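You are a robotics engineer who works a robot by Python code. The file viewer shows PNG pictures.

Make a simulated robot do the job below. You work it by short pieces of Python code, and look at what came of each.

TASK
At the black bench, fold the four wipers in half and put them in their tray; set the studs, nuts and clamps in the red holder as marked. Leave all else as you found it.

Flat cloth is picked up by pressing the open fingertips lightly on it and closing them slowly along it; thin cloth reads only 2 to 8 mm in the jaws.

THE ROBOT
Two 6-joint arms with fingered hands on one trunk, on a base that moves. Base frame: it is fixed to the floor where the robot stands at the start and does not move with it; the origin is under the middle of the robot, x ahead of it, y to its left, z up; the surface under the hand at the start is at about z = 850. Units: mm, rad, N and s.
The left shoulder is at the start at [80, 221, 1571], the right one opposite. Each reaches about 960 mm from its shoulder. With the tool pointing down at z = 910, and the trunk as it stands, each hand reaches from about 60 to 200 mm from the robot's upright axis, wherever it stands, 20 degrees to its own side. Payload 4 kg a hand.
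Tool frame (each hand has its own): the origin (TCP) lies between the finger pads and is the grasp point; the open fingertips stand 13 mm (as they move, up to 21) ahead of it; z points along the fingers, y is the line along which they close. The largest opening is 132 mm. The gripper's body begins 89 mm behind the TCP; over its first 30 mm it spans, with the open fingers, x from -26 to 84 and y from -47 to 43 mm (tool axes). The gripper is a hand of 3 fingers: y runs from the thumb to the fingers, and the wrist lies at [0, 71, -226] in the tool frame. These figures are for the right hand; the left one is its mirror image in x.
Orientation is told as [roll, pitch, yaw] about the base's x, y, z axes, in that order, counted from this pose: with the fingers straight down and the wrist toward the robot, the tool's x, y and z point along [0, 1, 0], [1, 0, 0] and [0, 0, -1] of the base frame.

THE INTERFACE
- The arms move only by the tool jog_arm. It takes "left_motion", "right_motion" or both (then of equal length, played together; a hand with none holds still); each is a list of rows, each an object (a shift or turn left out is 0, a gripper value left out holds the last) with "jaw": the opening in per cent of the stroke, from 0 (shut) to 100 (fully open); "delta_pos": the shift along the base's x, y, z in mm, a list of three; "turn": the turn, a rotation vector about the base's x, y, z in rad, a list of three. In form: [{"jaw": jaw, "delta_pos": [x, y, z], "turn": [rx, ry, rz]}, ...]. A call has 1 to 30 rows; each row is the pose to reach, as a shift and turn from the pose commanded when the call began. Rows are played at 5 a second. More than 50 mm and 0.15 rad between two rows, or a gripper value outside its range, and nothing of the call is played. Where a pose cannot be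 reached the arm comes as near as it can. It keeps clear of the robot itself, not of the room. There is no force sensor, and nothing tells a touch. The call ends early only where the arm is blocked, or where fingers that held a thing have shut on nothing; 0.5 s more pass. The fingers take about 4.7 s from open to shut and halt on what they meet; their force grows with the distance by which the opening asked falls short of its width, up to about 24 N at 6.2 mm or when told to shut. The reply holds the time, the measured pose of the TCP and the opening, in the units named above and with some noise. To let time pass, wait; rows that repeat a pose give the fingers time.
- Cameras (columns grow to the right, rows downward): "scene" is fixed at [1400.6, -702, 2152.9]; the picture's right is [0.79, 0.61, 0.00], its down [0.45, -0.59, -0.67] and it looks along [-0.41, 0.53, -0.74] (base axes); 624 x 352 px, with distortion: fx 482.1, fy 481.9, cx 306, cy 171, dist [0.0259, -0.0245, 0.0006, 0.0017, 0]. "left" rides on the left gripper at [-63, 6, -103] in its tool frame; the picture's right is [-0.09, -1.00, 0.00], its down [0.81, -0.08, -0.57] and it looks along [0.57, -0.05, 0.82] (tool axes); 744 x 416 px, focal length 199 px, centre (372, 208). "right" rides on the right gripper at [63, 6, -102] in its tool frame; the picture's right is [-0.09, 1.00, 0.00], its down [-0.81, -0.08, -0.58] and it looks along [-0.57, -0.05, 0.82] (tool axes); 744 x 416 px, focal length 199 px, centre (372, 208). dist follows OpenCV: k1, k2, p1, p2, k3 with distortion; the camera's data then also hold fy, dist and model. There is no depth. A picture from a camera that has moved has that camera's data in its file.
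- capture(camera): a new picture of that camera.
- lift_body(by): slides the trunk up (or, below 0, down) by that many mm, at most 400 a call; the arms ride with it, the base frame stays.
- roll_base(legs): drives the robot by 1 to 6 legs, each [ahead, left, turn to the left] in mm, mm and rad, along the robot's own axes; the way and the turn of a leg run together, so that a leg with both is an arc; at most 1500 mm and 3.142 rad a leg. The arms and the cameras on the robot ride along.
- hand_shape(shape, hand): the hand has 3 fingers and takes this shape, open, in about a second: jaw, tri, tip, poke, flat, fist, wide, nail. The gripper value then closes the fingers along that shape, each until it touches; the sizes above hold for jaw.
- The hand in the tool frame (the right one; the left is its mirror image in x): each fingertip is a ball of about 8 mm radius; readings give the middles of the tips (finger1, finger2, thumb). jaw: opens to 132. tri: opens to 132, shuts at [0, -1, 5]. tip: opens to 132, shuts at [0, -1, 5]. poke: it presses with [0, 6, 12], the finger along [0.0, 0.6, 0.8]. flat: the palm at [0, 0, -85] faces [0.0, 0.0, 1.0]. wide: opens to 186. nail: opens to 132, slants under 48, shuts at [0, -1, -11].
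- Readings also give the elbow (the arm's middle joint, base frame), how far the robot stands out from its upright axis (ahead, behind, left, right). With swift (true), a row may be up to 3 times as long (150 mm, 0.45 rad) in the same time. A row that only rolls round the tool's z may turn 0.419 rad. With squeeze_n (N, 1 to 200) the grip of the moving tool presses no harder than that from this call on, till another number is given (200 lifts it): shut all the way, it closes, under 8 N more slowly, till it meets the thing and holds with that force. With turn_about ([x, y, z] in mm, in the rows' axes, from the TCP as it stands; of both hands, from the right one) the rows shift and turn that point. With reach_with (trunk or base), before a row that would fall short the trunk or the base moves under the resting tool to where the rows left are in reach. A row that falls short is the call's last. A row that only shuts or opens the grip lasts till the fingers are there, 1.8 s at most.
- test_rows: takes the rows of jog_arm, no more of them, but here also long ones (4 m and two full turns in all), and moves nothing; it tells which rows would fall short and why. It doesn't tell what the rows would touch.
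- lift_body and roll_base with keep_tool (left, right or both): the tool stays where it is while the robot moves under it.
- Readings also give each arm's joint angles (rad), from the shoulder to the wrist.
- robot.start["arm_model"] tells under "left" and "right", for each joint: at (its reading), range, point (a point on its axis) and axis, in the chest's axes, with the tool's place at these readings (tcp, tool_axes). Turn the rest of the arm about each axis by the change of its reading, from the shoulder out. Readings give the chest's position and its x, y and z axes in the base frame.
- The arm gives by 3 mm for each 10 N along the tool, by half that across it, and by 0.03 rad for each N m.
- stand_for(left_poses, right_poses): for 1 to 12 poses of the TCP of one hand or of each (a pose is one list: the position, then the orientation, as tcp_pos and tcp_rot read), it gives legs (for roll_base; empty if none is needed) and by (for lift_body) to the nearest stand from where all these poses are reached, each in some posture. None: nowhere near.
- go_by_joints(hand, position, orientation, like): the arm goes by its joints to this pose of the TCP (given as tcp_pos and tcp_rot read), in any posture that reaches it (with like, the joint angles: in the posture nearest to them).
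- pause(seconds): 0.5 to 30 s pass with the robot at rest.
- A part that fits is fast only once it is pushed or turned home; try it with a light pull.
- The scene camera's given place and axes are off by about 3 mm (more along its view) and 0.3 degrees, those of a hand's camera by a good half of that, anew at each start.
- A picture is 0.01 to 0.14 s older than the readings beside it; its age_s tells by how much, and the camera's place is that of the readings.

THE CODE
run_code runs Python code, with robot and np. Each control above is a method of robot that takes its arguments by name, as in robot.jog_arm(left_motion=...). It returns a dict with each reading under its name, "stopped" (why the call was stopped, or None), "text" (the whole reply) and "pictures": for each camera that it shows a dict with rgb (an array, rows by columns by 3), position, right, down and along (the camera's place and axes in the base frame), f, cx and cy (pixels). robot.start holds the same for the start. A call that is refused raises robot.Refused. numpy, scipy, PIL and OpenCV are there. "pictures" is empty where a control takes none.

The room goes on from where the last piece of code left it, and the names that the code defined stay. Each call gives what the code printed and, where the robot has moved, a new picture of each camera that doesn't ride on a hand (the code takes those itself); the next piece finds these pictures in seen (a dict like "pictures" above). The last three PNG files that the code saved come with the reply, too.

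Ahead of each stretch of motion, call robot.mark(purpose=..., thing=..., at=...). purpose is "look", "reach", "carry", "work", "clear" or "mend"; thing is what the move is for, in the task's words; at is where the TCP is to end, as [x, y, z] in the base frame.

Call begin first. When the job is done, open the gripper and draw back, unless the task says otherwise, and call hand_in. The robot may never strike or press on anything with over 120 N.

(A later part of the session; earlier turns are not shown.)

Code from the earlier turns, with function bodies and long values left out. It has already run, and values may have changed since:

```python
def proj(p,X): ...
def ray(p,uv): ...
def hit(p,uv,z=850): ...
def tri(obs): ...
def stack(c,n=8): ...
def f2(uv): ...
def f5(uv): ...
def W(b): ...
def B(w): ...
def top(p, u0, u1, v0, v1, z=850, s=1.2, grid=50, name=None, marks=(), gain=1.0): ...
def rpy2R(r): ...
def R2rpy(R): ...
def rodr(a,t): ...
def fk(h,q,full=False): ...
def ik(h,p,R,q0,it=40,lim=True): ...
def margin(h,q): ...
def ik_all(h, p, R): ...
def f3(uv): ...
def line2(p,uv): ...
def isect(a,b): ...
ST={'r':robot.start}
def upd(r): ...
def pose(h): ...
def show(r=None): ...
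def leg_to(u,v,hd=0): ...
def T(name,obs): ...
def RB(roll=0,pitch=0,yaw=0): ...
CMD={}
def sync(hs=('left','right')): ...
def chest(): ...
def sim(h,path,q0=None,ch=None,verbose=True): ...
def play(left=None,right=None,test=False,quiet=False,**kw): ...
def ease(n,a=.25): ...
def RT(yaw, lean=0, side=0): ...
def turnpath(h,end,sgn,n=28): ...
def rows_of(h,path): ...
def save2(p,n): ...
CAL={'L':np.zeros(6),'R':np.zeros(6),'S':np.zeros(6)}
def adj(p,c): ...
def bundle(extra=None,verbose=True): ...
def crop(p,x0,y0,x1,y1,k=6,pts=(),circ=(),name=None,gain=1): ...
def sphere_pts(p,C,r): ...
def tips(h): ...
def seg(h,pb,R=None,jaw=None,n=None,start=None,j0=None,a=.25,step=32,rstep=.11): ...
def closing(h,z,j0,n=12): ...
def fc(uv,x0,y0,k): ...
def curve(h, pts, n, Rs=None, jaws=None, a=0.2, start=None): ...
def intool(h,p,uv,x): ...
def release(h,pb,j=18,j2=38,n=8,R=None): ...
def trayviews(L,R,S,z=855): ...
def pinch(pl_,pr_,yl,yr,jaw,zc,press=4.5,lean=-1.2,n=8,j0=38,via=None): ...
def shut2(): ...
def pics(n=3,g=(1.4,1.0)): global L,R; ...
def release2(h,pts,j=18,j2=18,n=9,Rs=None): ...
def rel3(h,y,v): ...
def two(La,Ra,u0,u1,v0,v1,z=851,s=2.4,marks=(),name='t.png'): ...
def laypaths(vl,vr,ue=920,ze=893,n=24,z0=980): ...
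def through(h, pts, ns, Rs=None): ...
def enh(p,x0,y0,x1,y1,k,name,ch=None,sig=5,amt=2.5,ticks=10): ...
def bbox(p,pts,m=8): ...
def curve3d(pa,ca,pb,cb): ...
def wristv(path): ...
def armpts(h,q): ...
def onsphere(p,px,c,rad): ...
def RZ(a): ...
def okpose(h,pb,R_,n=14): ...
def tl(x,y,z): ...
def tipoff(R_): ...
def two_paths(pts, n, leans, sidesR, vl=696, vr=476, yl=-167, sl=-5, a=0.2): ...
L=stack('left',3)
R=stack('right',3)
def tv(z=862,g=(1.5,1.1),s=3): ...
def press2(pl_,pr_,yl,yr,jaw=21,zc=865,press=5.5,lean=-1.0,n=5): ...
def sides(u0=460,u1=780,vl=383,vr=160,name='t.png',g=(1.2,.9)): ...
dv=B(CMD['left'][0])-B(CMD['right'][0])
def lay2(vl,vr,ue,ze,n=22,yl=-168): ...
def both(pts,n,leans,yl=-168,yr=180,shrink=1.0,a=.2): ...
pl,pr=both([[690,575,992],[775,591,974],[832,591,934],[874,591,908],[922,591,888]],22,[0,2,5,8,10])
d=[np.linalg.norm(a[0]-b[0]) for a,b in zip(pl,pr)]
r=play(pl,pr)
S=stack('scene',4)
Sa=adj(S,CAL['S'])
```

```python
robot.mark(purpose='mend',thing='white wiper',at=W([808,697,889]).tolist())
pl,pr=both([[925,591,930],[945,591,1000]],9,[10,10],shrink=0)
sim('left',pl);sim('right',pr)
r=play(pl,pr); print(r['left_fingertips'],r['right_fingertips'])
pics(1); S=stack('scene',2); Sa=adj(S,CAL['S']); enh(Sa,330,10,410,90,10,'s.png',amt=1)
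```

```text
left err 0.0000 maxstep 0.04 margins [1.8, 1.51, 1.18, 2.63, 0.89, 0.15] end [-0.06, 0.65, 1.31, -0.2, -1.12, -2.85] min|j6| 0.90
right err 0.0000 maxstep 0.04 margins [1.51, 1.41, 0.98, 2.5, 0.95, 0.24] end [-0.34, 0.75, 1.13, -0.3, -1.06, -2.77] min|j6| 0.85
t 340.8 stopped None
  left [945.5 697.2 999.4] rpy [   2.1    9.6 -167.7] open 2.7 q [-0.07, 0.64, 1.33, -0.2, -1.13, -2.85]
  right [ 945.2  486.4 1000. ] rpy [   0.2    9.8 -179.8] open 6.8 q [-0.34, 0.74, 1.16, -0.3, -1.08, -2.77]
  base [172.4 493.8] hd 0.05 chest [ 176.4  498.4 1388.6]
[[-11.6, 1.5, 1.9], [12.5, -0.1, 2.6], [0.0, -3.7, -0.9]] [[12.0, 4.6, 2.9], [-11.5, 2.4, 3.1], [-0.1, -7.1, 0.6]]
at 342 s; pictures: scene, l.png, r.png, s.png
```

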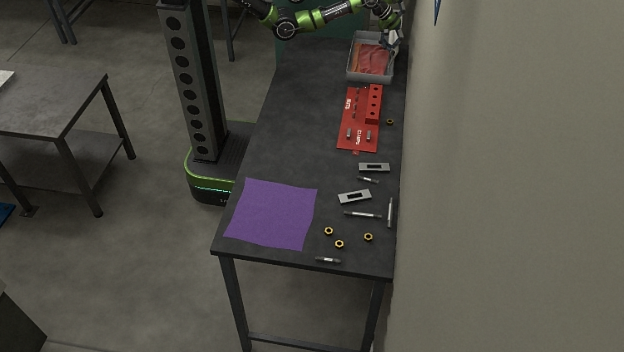

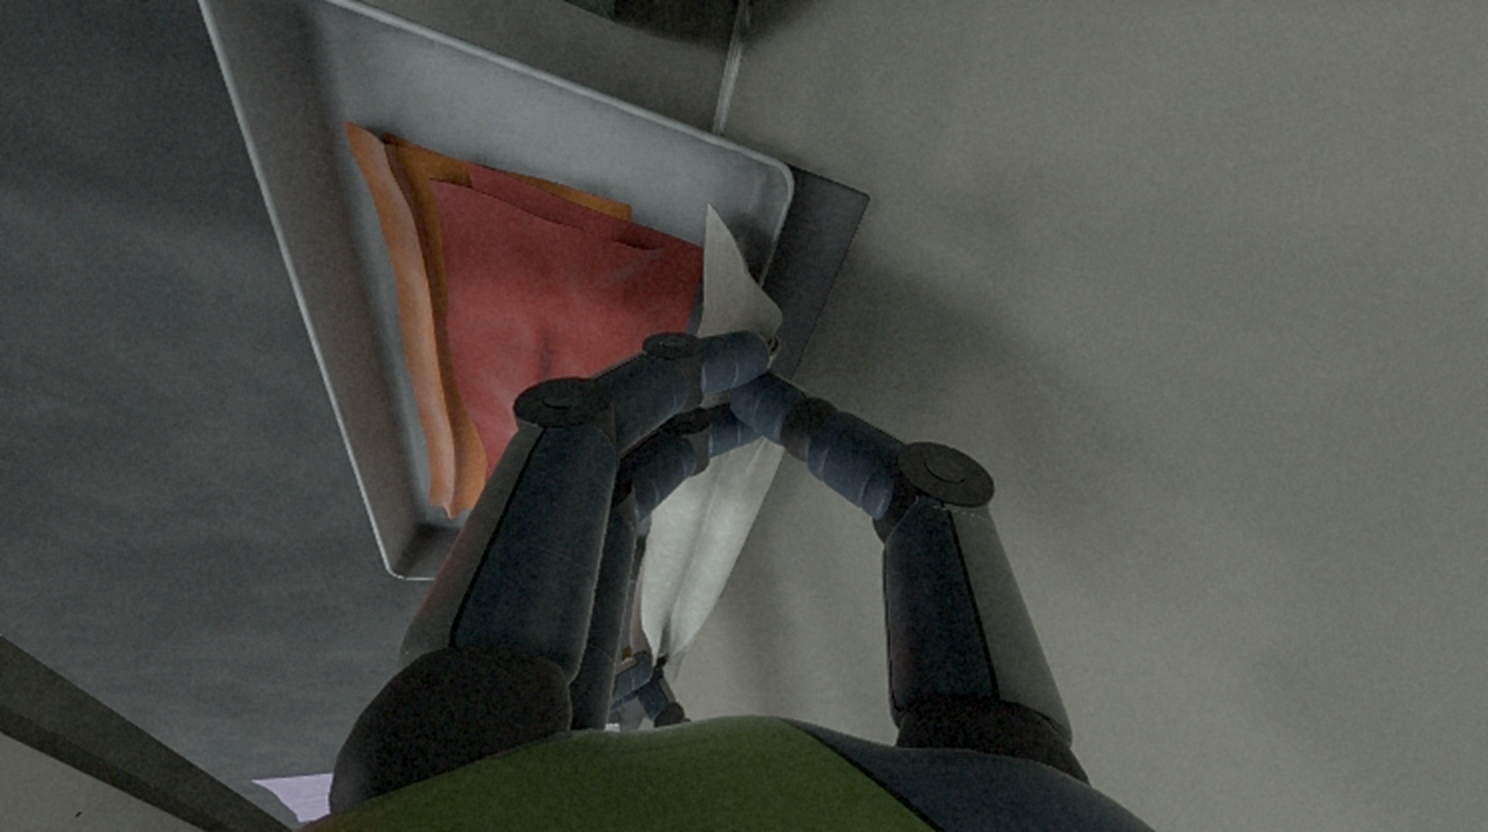

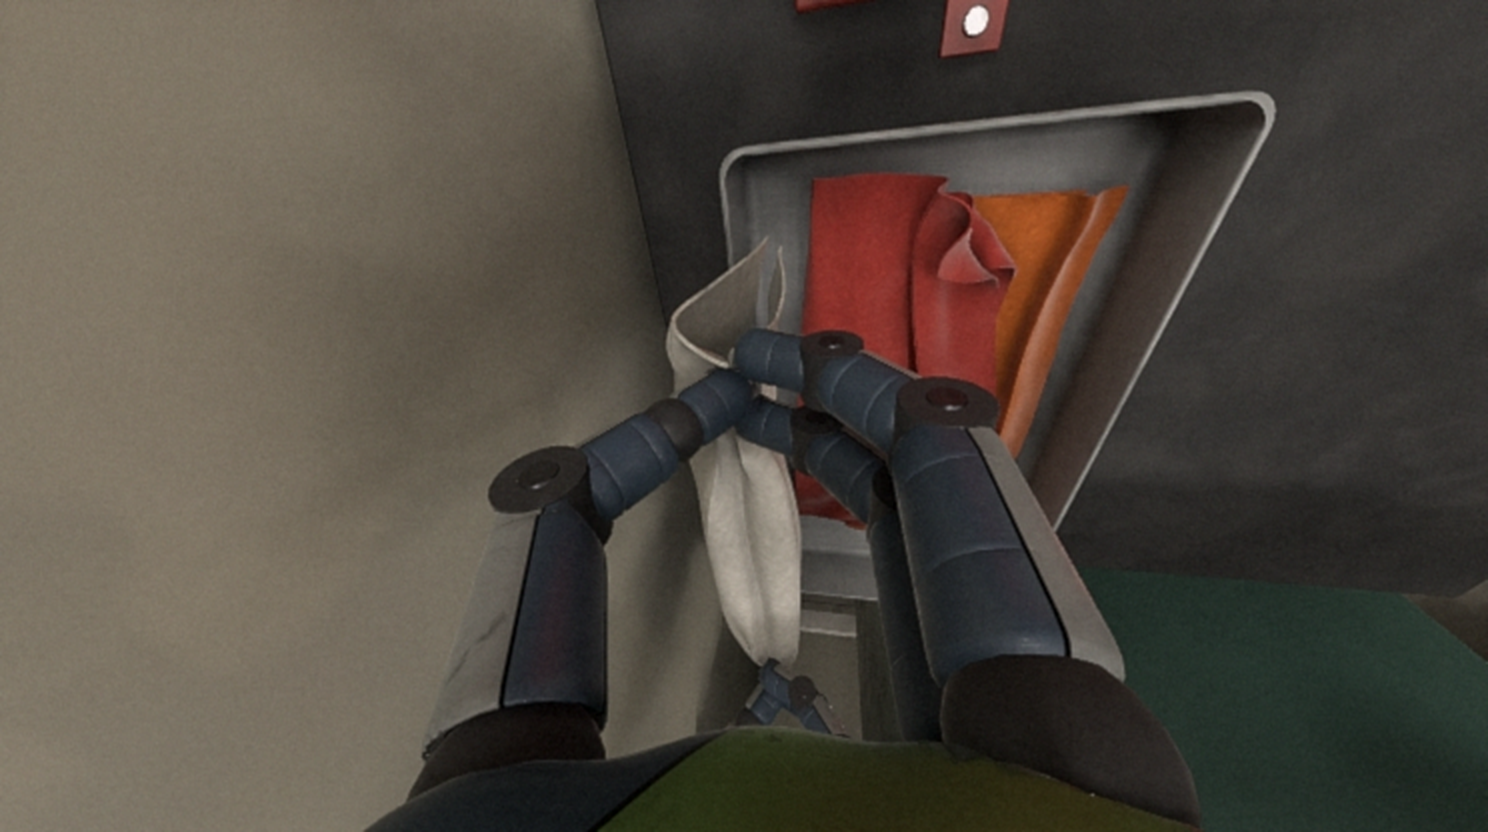

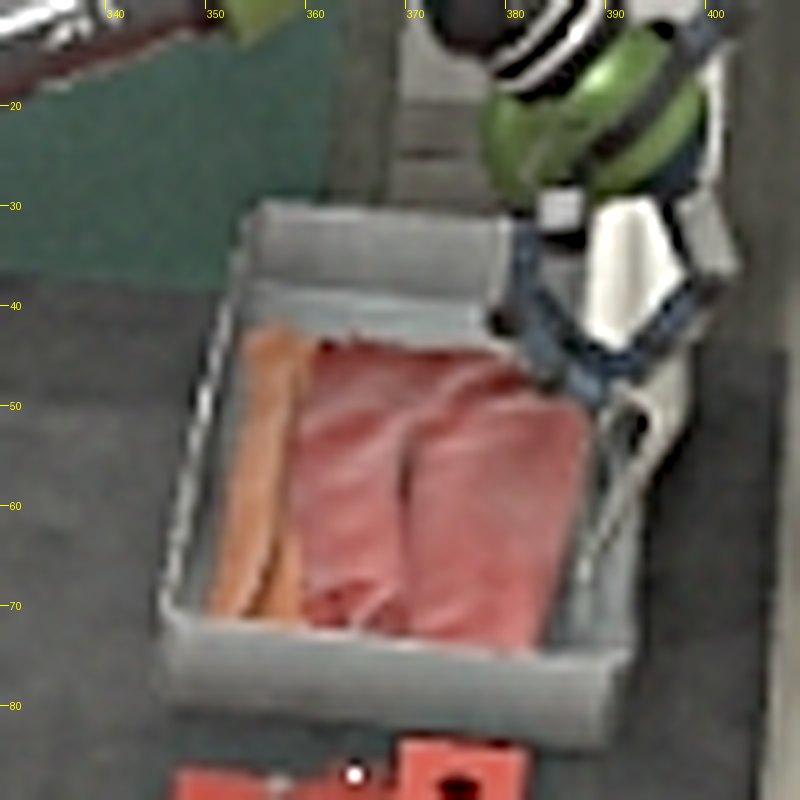

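```python
pl,pr=both([[942,591,974],[897,591,960],[857,591,931],[830,591,904],[816,591,891]],17,[22,24,22,18,14],shrink=0,a=.25)
sim('left',pl);sim('right',pr)
r=play(pl,pr); print(r['left_fingertips'],r['right_fingertips'])
pics(2); S=stack('scene',4); Sa=adj(S,CAL['S']); enh(Sa,330,10,410,90,10,'s.png',amt=1)
```

```text
left err 0.0001 maxstep 0.09 margins [1.78, 1.34, 0.87, 2.6, 0.92, 0.16] end [-0.08, 0.19, 1.68, -0.24, -0.96, -2.79] min|j6| 0.86
right err 0.0001 maxstep 0.08 margins [1.43, 1.44, 1.03, 2.37, 0.97, 0.25] end [-0.44, 0.3, 1.53, -0.43, -0.98, -2.62] min|j6| 0.84
t 346.2 stopped None
  left [815.8 697.  890.3] rpy [   3.1   13.5 -167.6] open 2.7 q [-0.08, 0.18, 1.7, -0.24, -0.97, -2.79]
  right [815.9 486.3 890.6] rpy [  -0.1   14.1 -180. ] open 6.8 q [-0.44, 0.3, 1.54, -0.43, -0.98, -2.62]
  base [172.4 493.8] hd 0.05 chest [ 174.6  498.3 1388.6]
[[-11.6, 1.5, 1.9], [12.5, -0.1, 2.6], [0.0, -3.7, -0.9]] [[12.0, 4.6, 2.9], [-11.8, 0.9, 2.8], [-0.1, -7.1, 0.6]]
at 346 s; pictures: scene, l.png, r.png, s.png
```

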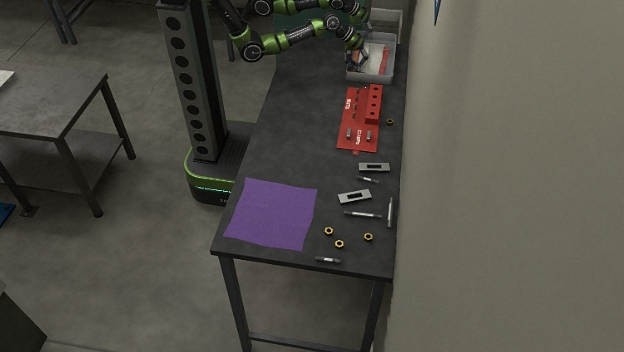

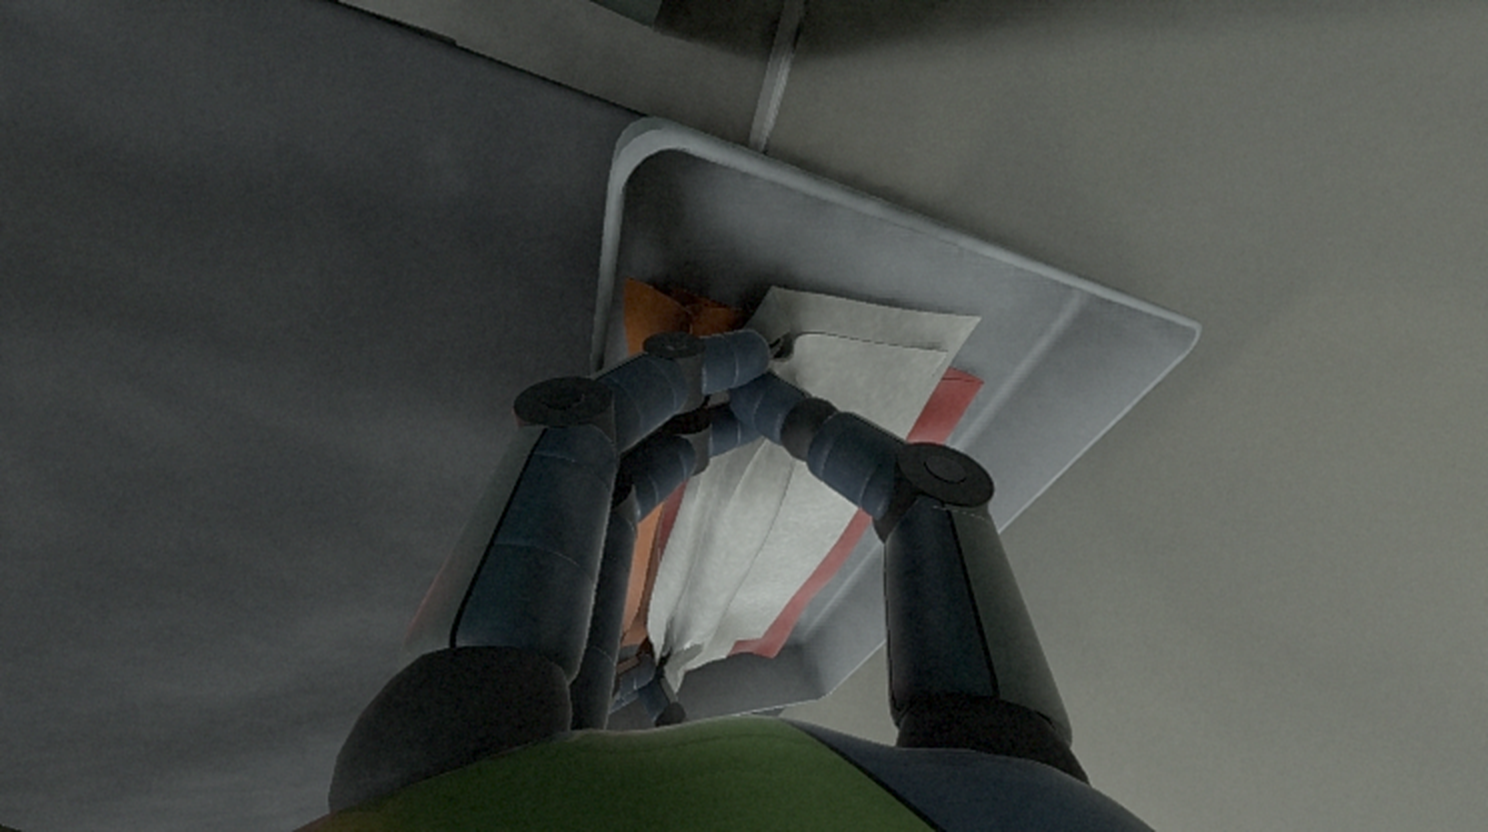

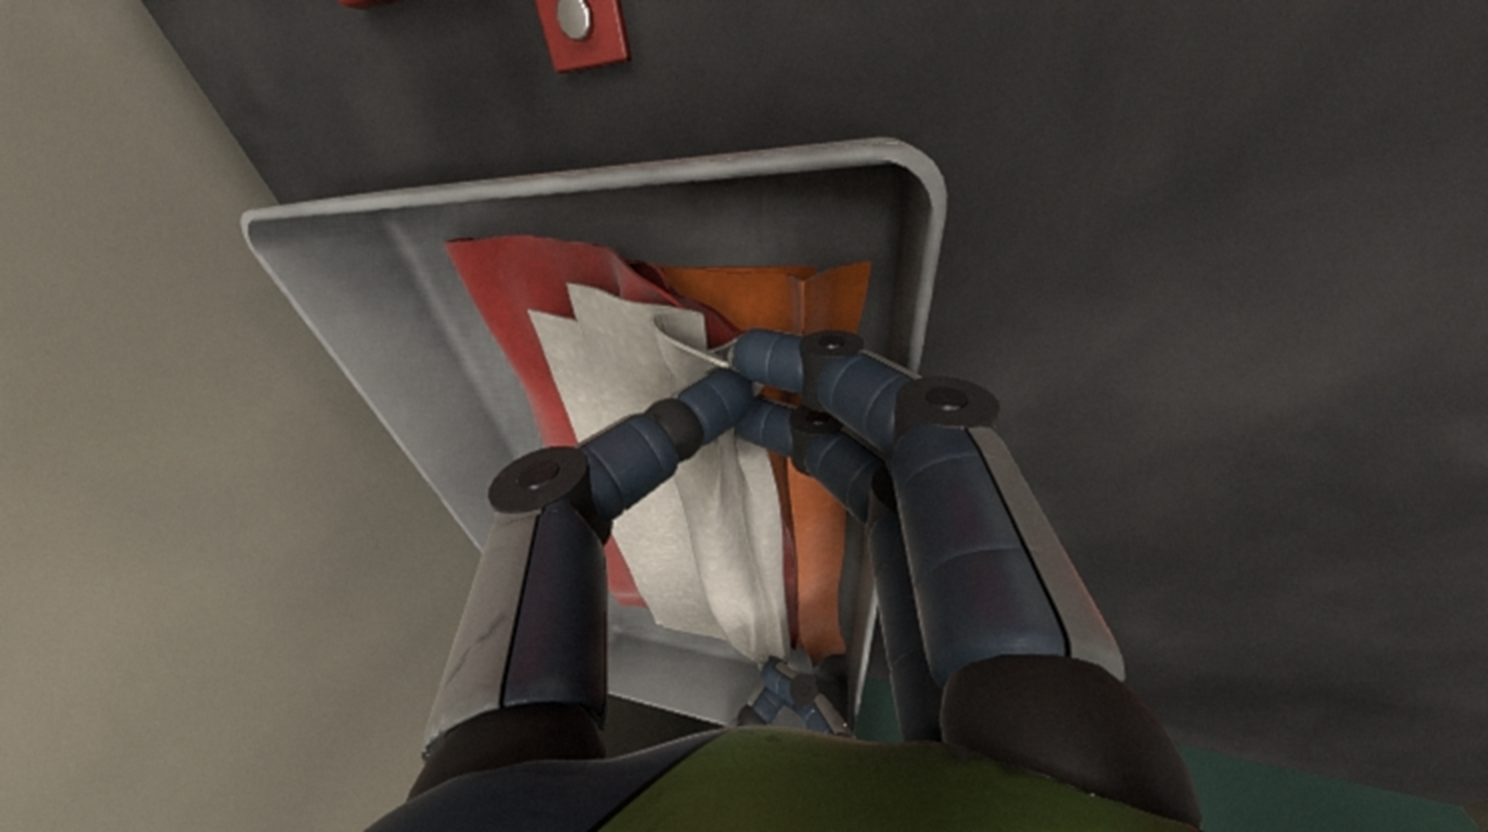

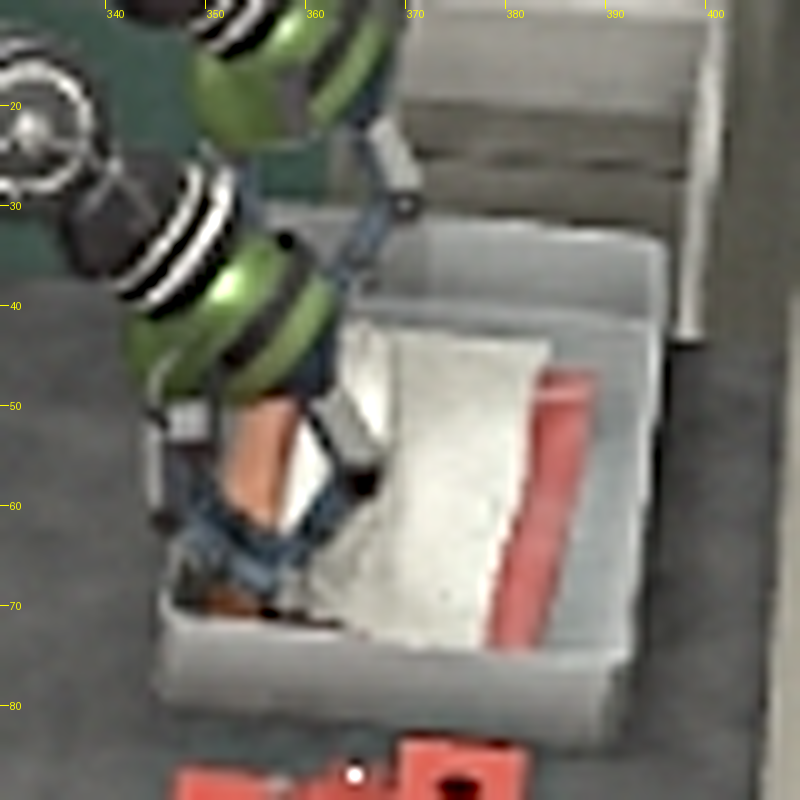

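```python
robot.mark(purpose='clear',thing='white wiper',at=W([790,690,1010]).tolist())
pl=[(W([815,697,885]),RT(-168,8),None),(W([814,697,883]),RT(-168,4),14),(W([814,697,883]),RT(-168,4),14)]
pr=[(W([815,486,886]),RT(180,8),None),(W([814,486,884]),RT(180,4),14),(W([814,486,884]),RT(180,4),14)]
pl+=curve('left',[[812,697,925],[790,695,1010]],8,Rs=[RT(-168,2),RT(-168,0)],jaws=[14,22,36],start=pl[-1][:2])
pr+=curve('right',[[812,486,925],[790,482,1010]],8,Rs=[RT(180,2),RT(180,0)],jaws=[14,22,36],start=pr[-1][:2])
r=play(pl,pr)
pics(6); S=stack('scene',6); Sa=adj(S,CAL['S']); enh(Sa,330,10,410,90,10,'s.png',amt=1); tv(872,g=(1.3,.95))
```

```text
t 348.9 stopped None
  left [ 789.8  695.9 1009.7] rpy [  -0.1    0.1 -167.9] open 47.3 q [-0.09, 0.38, 1.85, -0.19, -1.56, -2.91]
  right [ 790.   482.5 1009.5] rpy [   0.2    0.1 -179.8] open 47.3 q [-0.41, 0.47, 1.71, -0.26, -1.52, -2.81]
  base [172.4 493.8] hd 0.05 chest [ 175.3  498.2 1388.6]
at 349 s; pictures: scene, r.png, s.png, t.png
```

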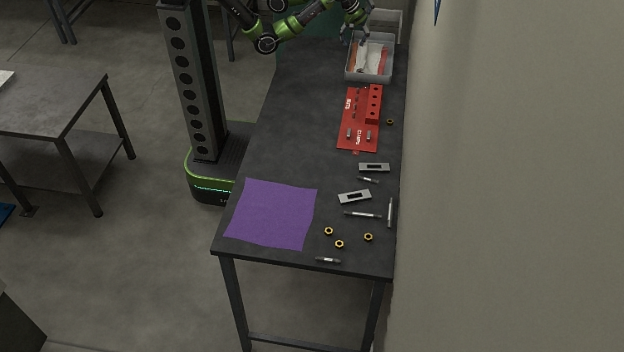

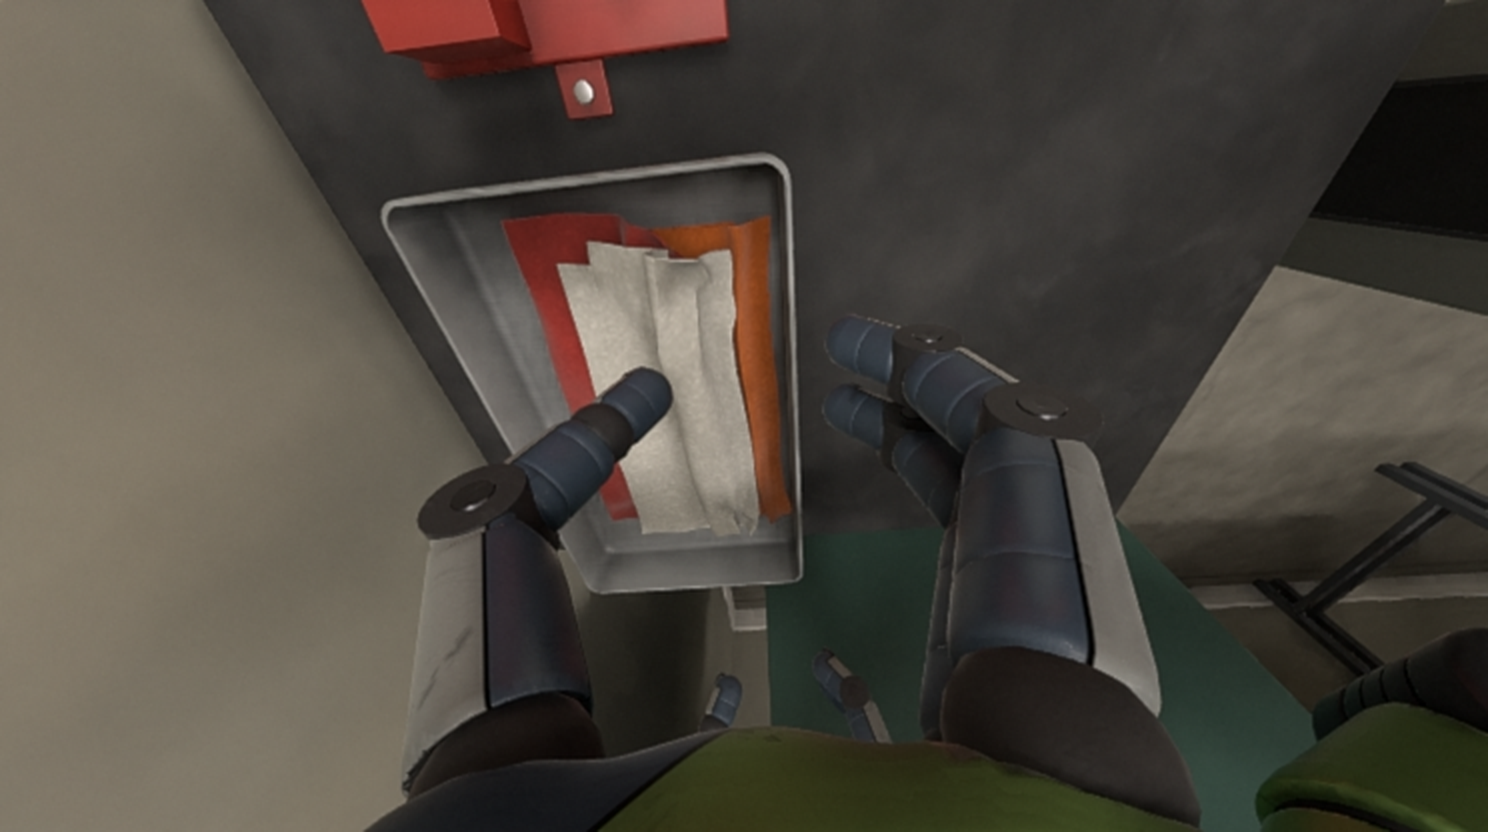

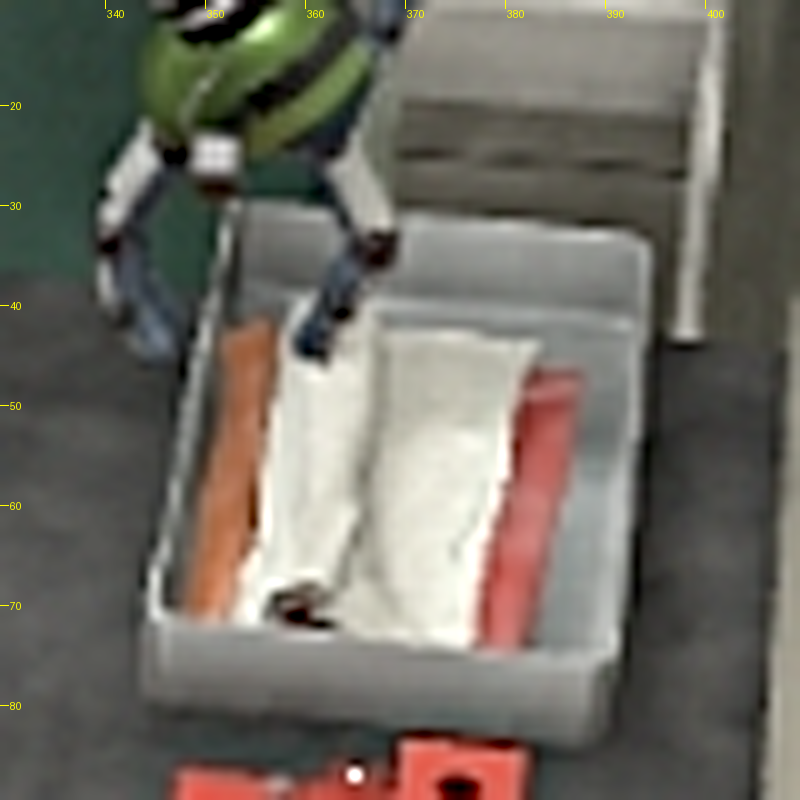

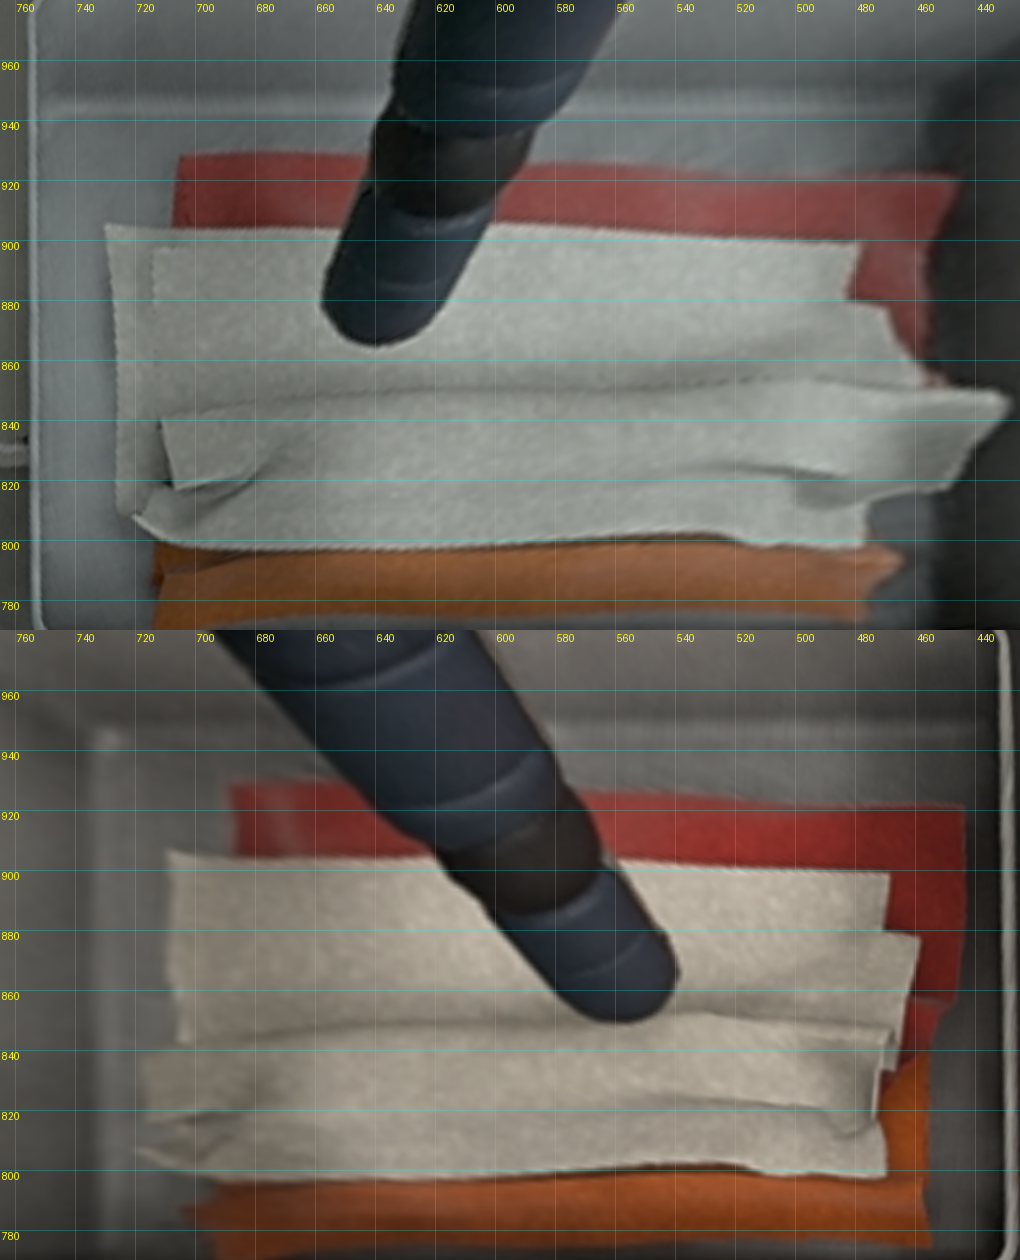

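```python
print(CAL)
show()
```

```text
{'L': array([-0.7, -0.5, -0.6,  3.1,  0.6, -0.4]), 'R': array([ 0.3, -0. , -0.1,  2. , -3.7,  0.7]), 'S': array([-2.2, -1.4,  3.1, -3.5, -5.9, -0.7])}
t 348.9 stopped None
  left [ 789.8  695.9 1009.7] rpy [  -0.1    0.1 -167.9] open 47.3 q [-0.09, 0.38, 1.85, -0.19, -1.56, -2.91]
  right [ 790.   482.5 1009.5] rpy [   0.2    0.1 -179.8] open 47.3 q [-0.41, 0.47, 1.71, -0.26, -1.52, -2.81]
  base [172.4 493.8] hd 0.05 chest [ 175.3  498.2 1388.6]
at 349 s; pictures: none, as the robot has not moved
```

```python
S=stack('scene',8); crop(S,0,0,624,352,k=2,name='s.png')
Sa=adj(S,CAL['S']); top(Sa,440,1040,-520,100,z=852,s=1.8,name='t.png')
```

```text
at 349 s; pictures: s.png, t.png
```

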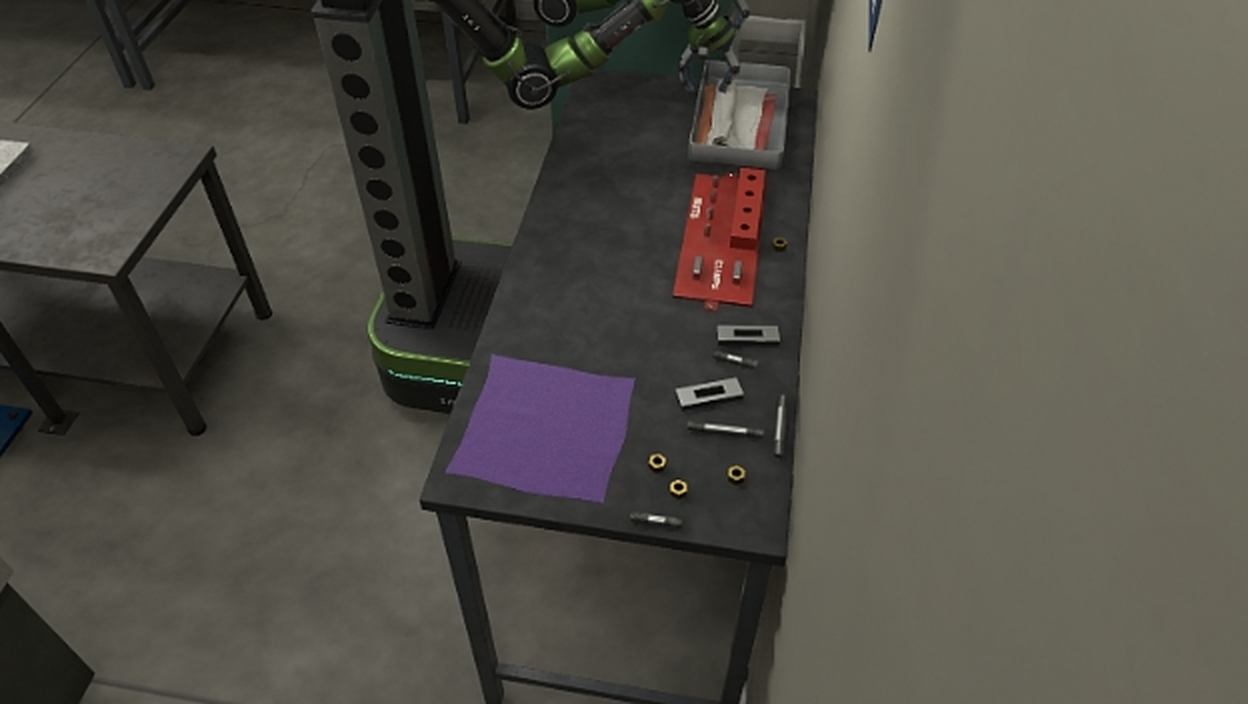

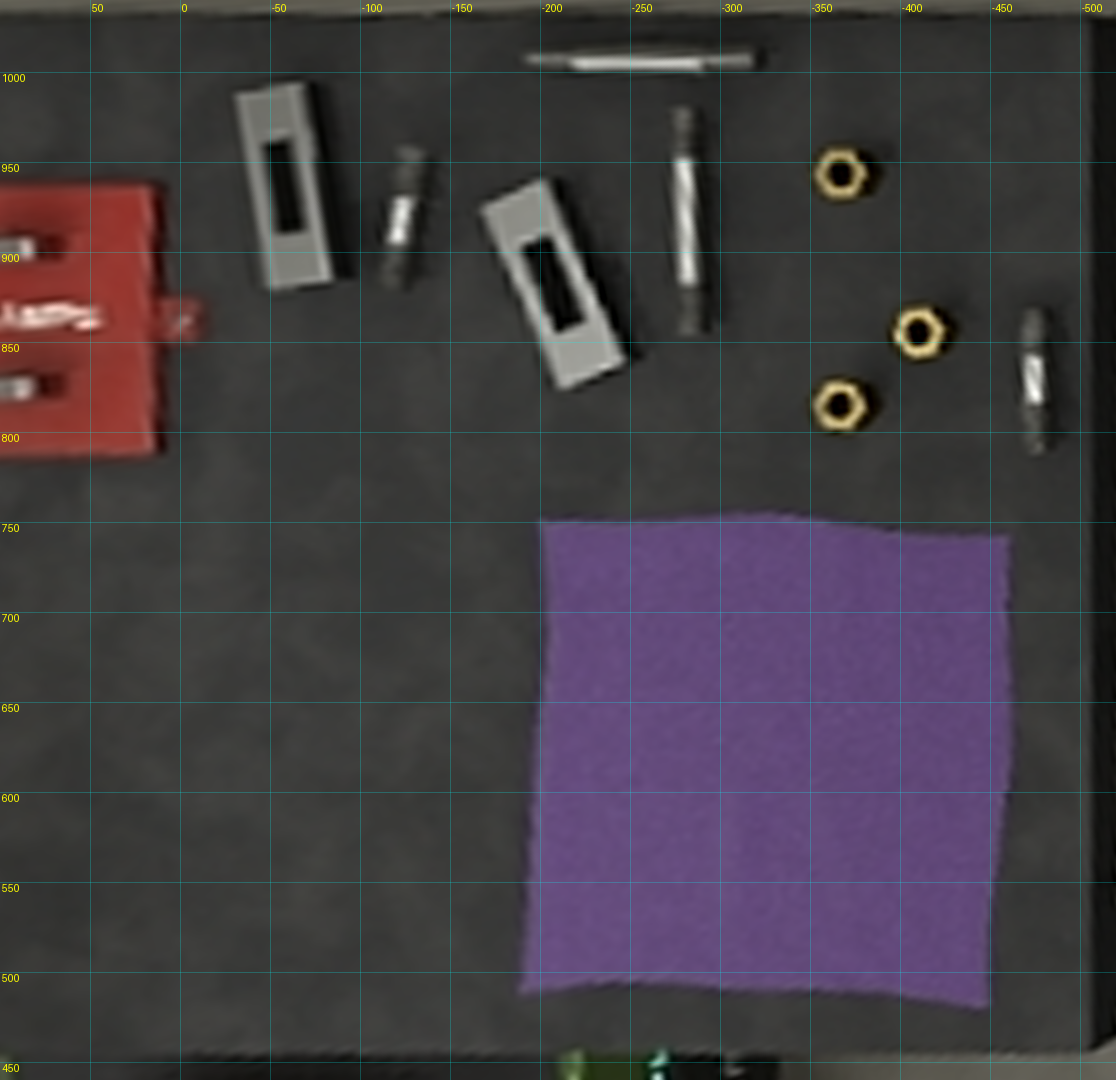

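```python
pics(6); tv(868)
print({k:ST['r'][k] for k in ST['r'] if k not in('pictures','text')})
```

```text
{'stopped': None, 'time': 348.9, 'left_tcp_pos': [374.1, 983.9, 1009.7], 'left_tcp_rot': [-0.002, 0.002, -2.445], 'left_opening': 47.3, 'left_shape': 'tip', 'left_fingertips': [[-11.5, 31.0, 6.0], [12.3, 31.5, 5.6], [0.6, -33.2, 4.0]], 'left_joint angles': [-0.086, 0.384, 0.0, 1.854, -0.188, -1.557, -2.913], 'left_elbow': [48.0, 821.0, 1055.0], 'right_tcp_pos': [473.8, 795.3, 1009.5], 'right_tcp_rot': [0.004, 0.002, -2.653], 'right_opening': 47.3, 'right_shape': 'jaw', 'right_fingertips': [[12.7, 31.5, 5.5], [-11.8, 31.7, 5.5], [0.2, -33.1, 4.2]], 'right_joint angles': [-0.414, 0.473, 0.0, 1.707, -0.265, -1.522, -2.806], 'right_elbow': [220.0, 523.0, 1072.0], "left joints allow a turn about the tool's z of": [0.0, -1.222], "right joints allow a turn about the tool's z of": [1.222, -0.175], 'trunk travel left (down, up)': [-641.0, 199.0], 'robot x, y, heading': [-77.8, 517.2, 0.486], 'stands out': [690.0, 290.0, 300.0, 320.0], 'chest position': [-77.3, 522.4, 1388.6], 'chest axes': [[0.8833, 0.4688, -0.0029], [-0.4688, 0.8833, -0.0004], [0.0024, 0.0017, 1.0]]}
at 349 s; pictures: l.png, r.png, t.png
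```

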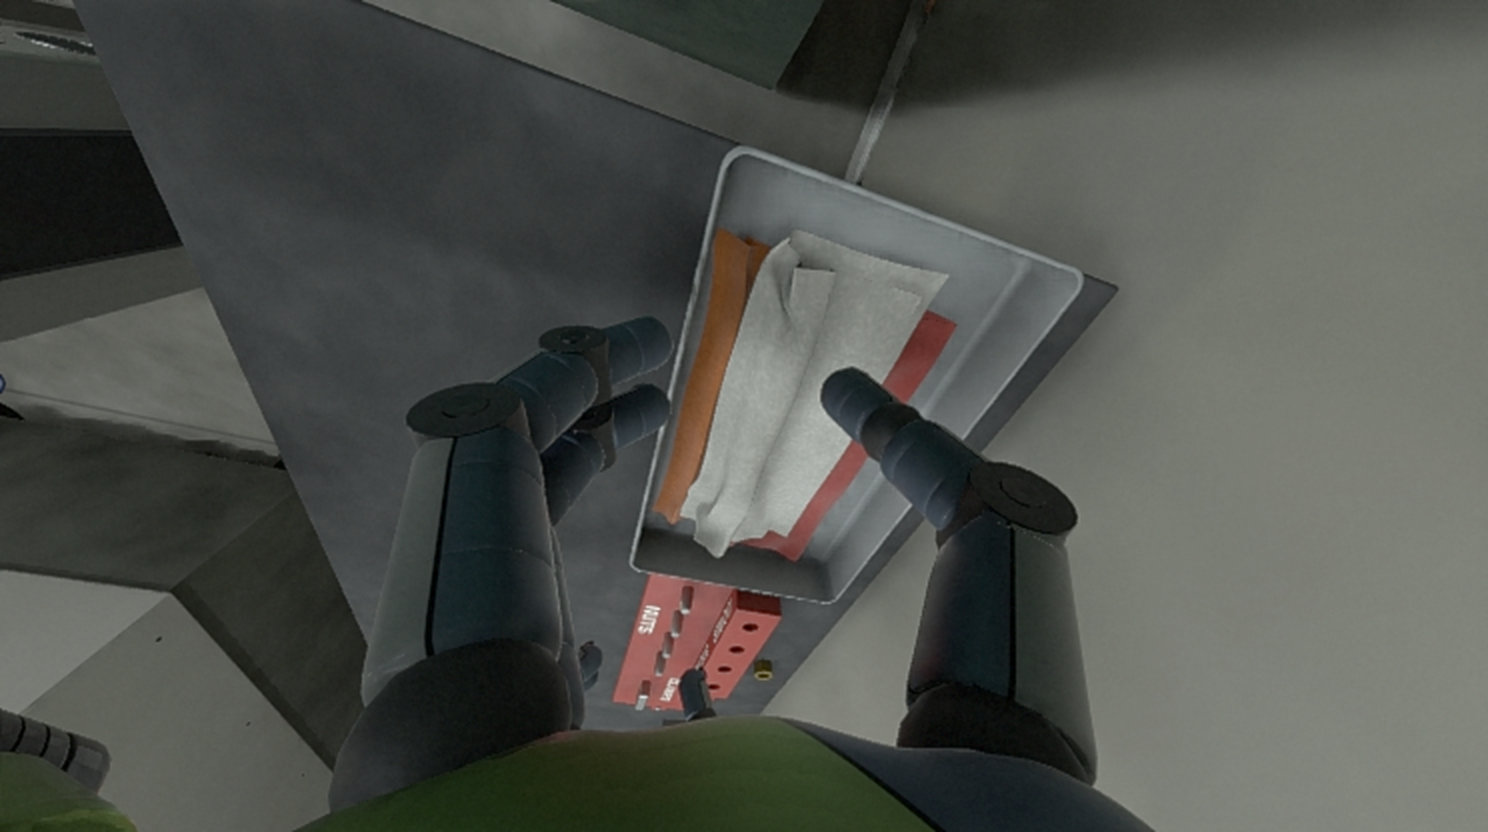

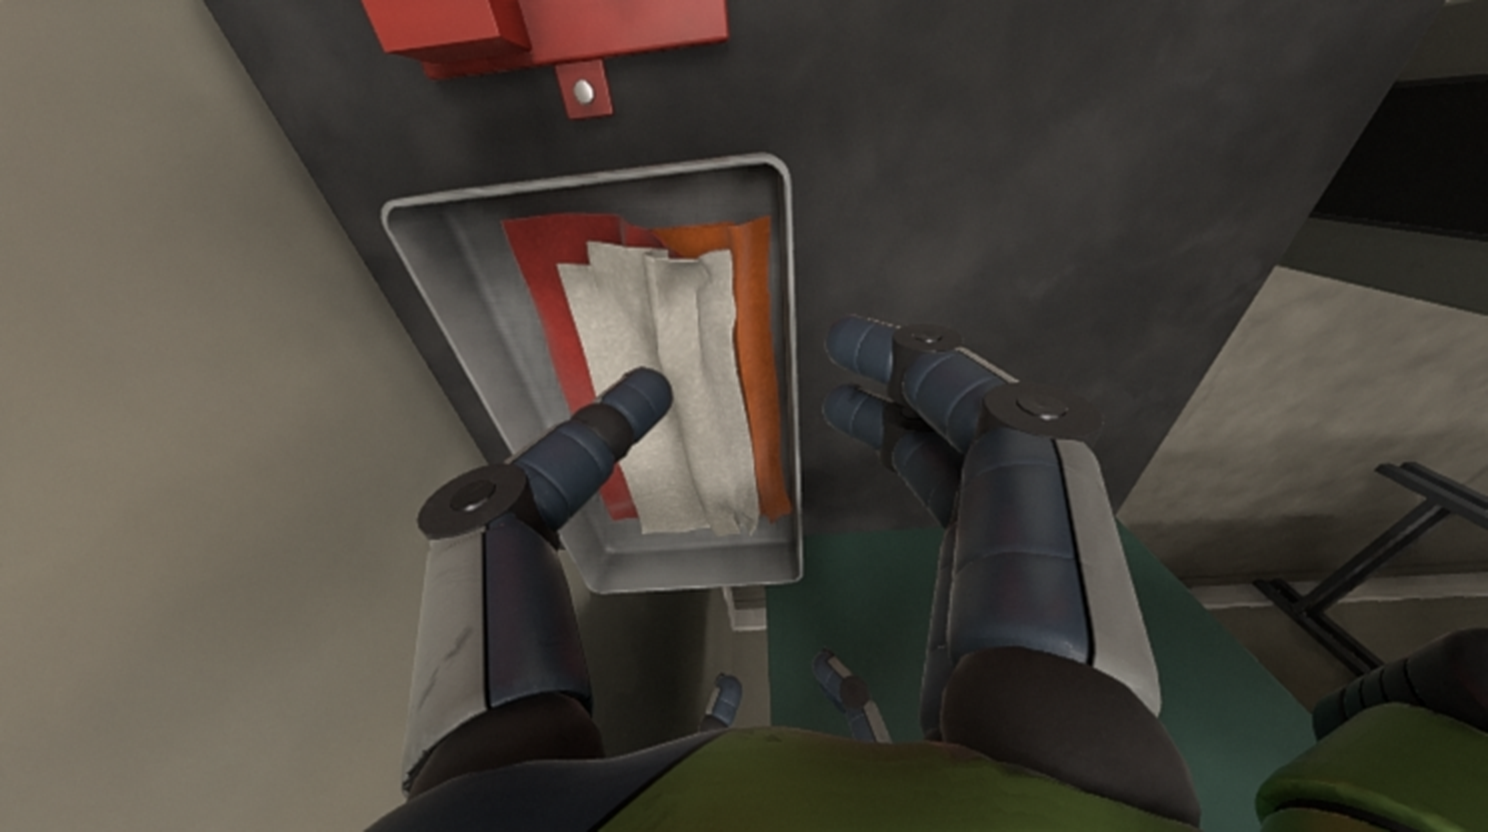

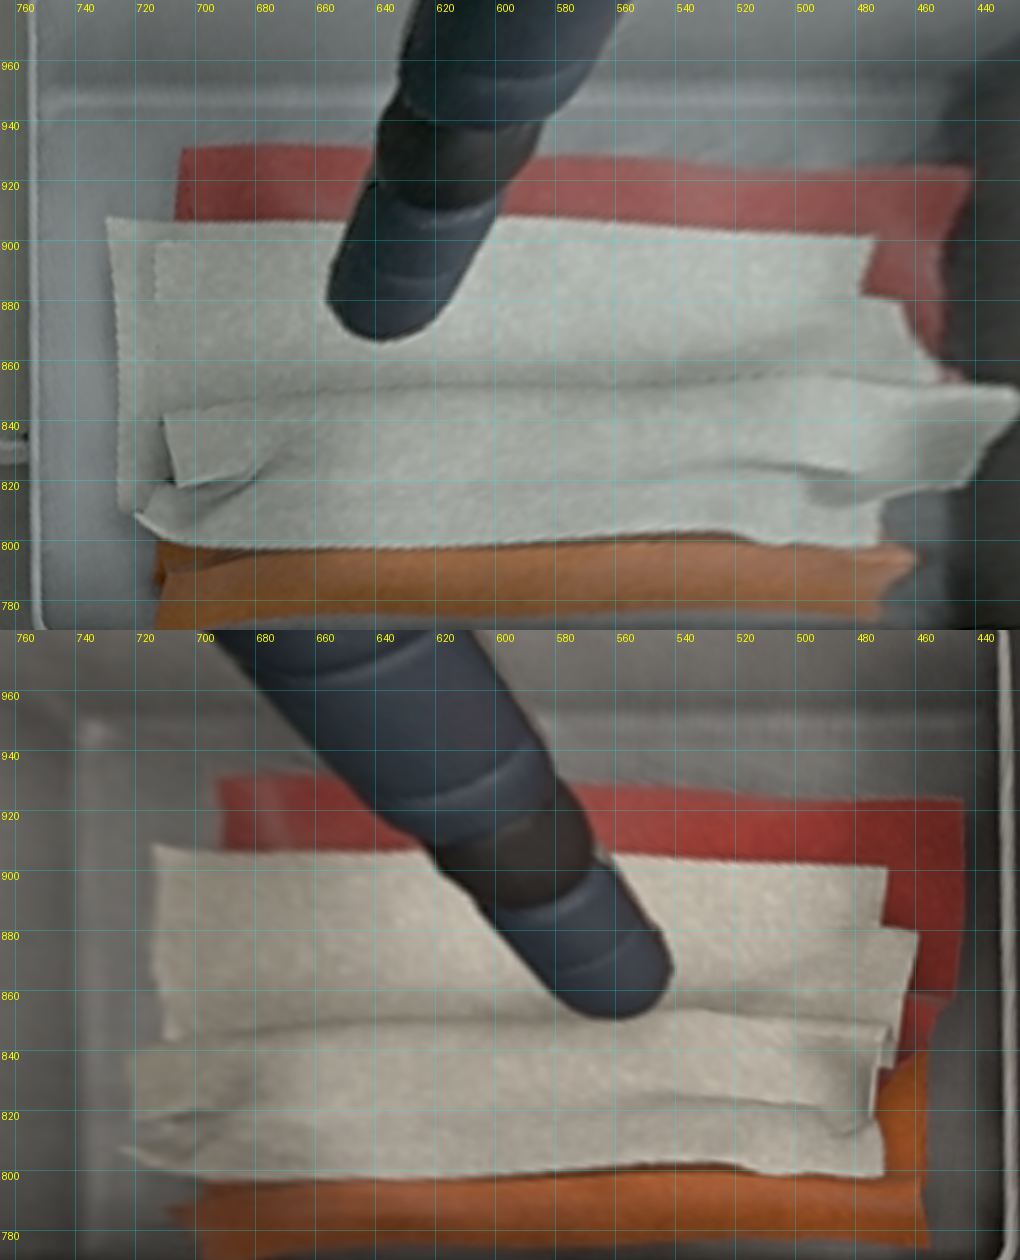

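```python
robot.mark(purpose='reach',thing='purple wiper',at=W([620,-221,861]).tolist())
r=upd(robot.roll_base(legs=[leg_to(171,-325,0)])); sync(); show()
pics(4)
La,Ra=adj(L,CAL['L']),adj(R,CAL['R'])
```

```text
t 353.4 stopped None
  left [ 789.5 -117.5 1009.5] rpy [   0.     0.  -168.2] open 47.3 q [-0.09, 0.38, 1.85, -0.19, -1.56, -2.92]
  right [ 788.4 -330.7 1009.6] rpy [  0.3   0.1 179.9] open 47.3 q [-0.42, 0.47, 1.7, -0.26, -1.52, -2.81]
  base [ 169.6 -312.4] hd -0.07 chest [ 174.  -312.2 1388.6]
at 353 s; pictures: scene, l.png, r.png
```

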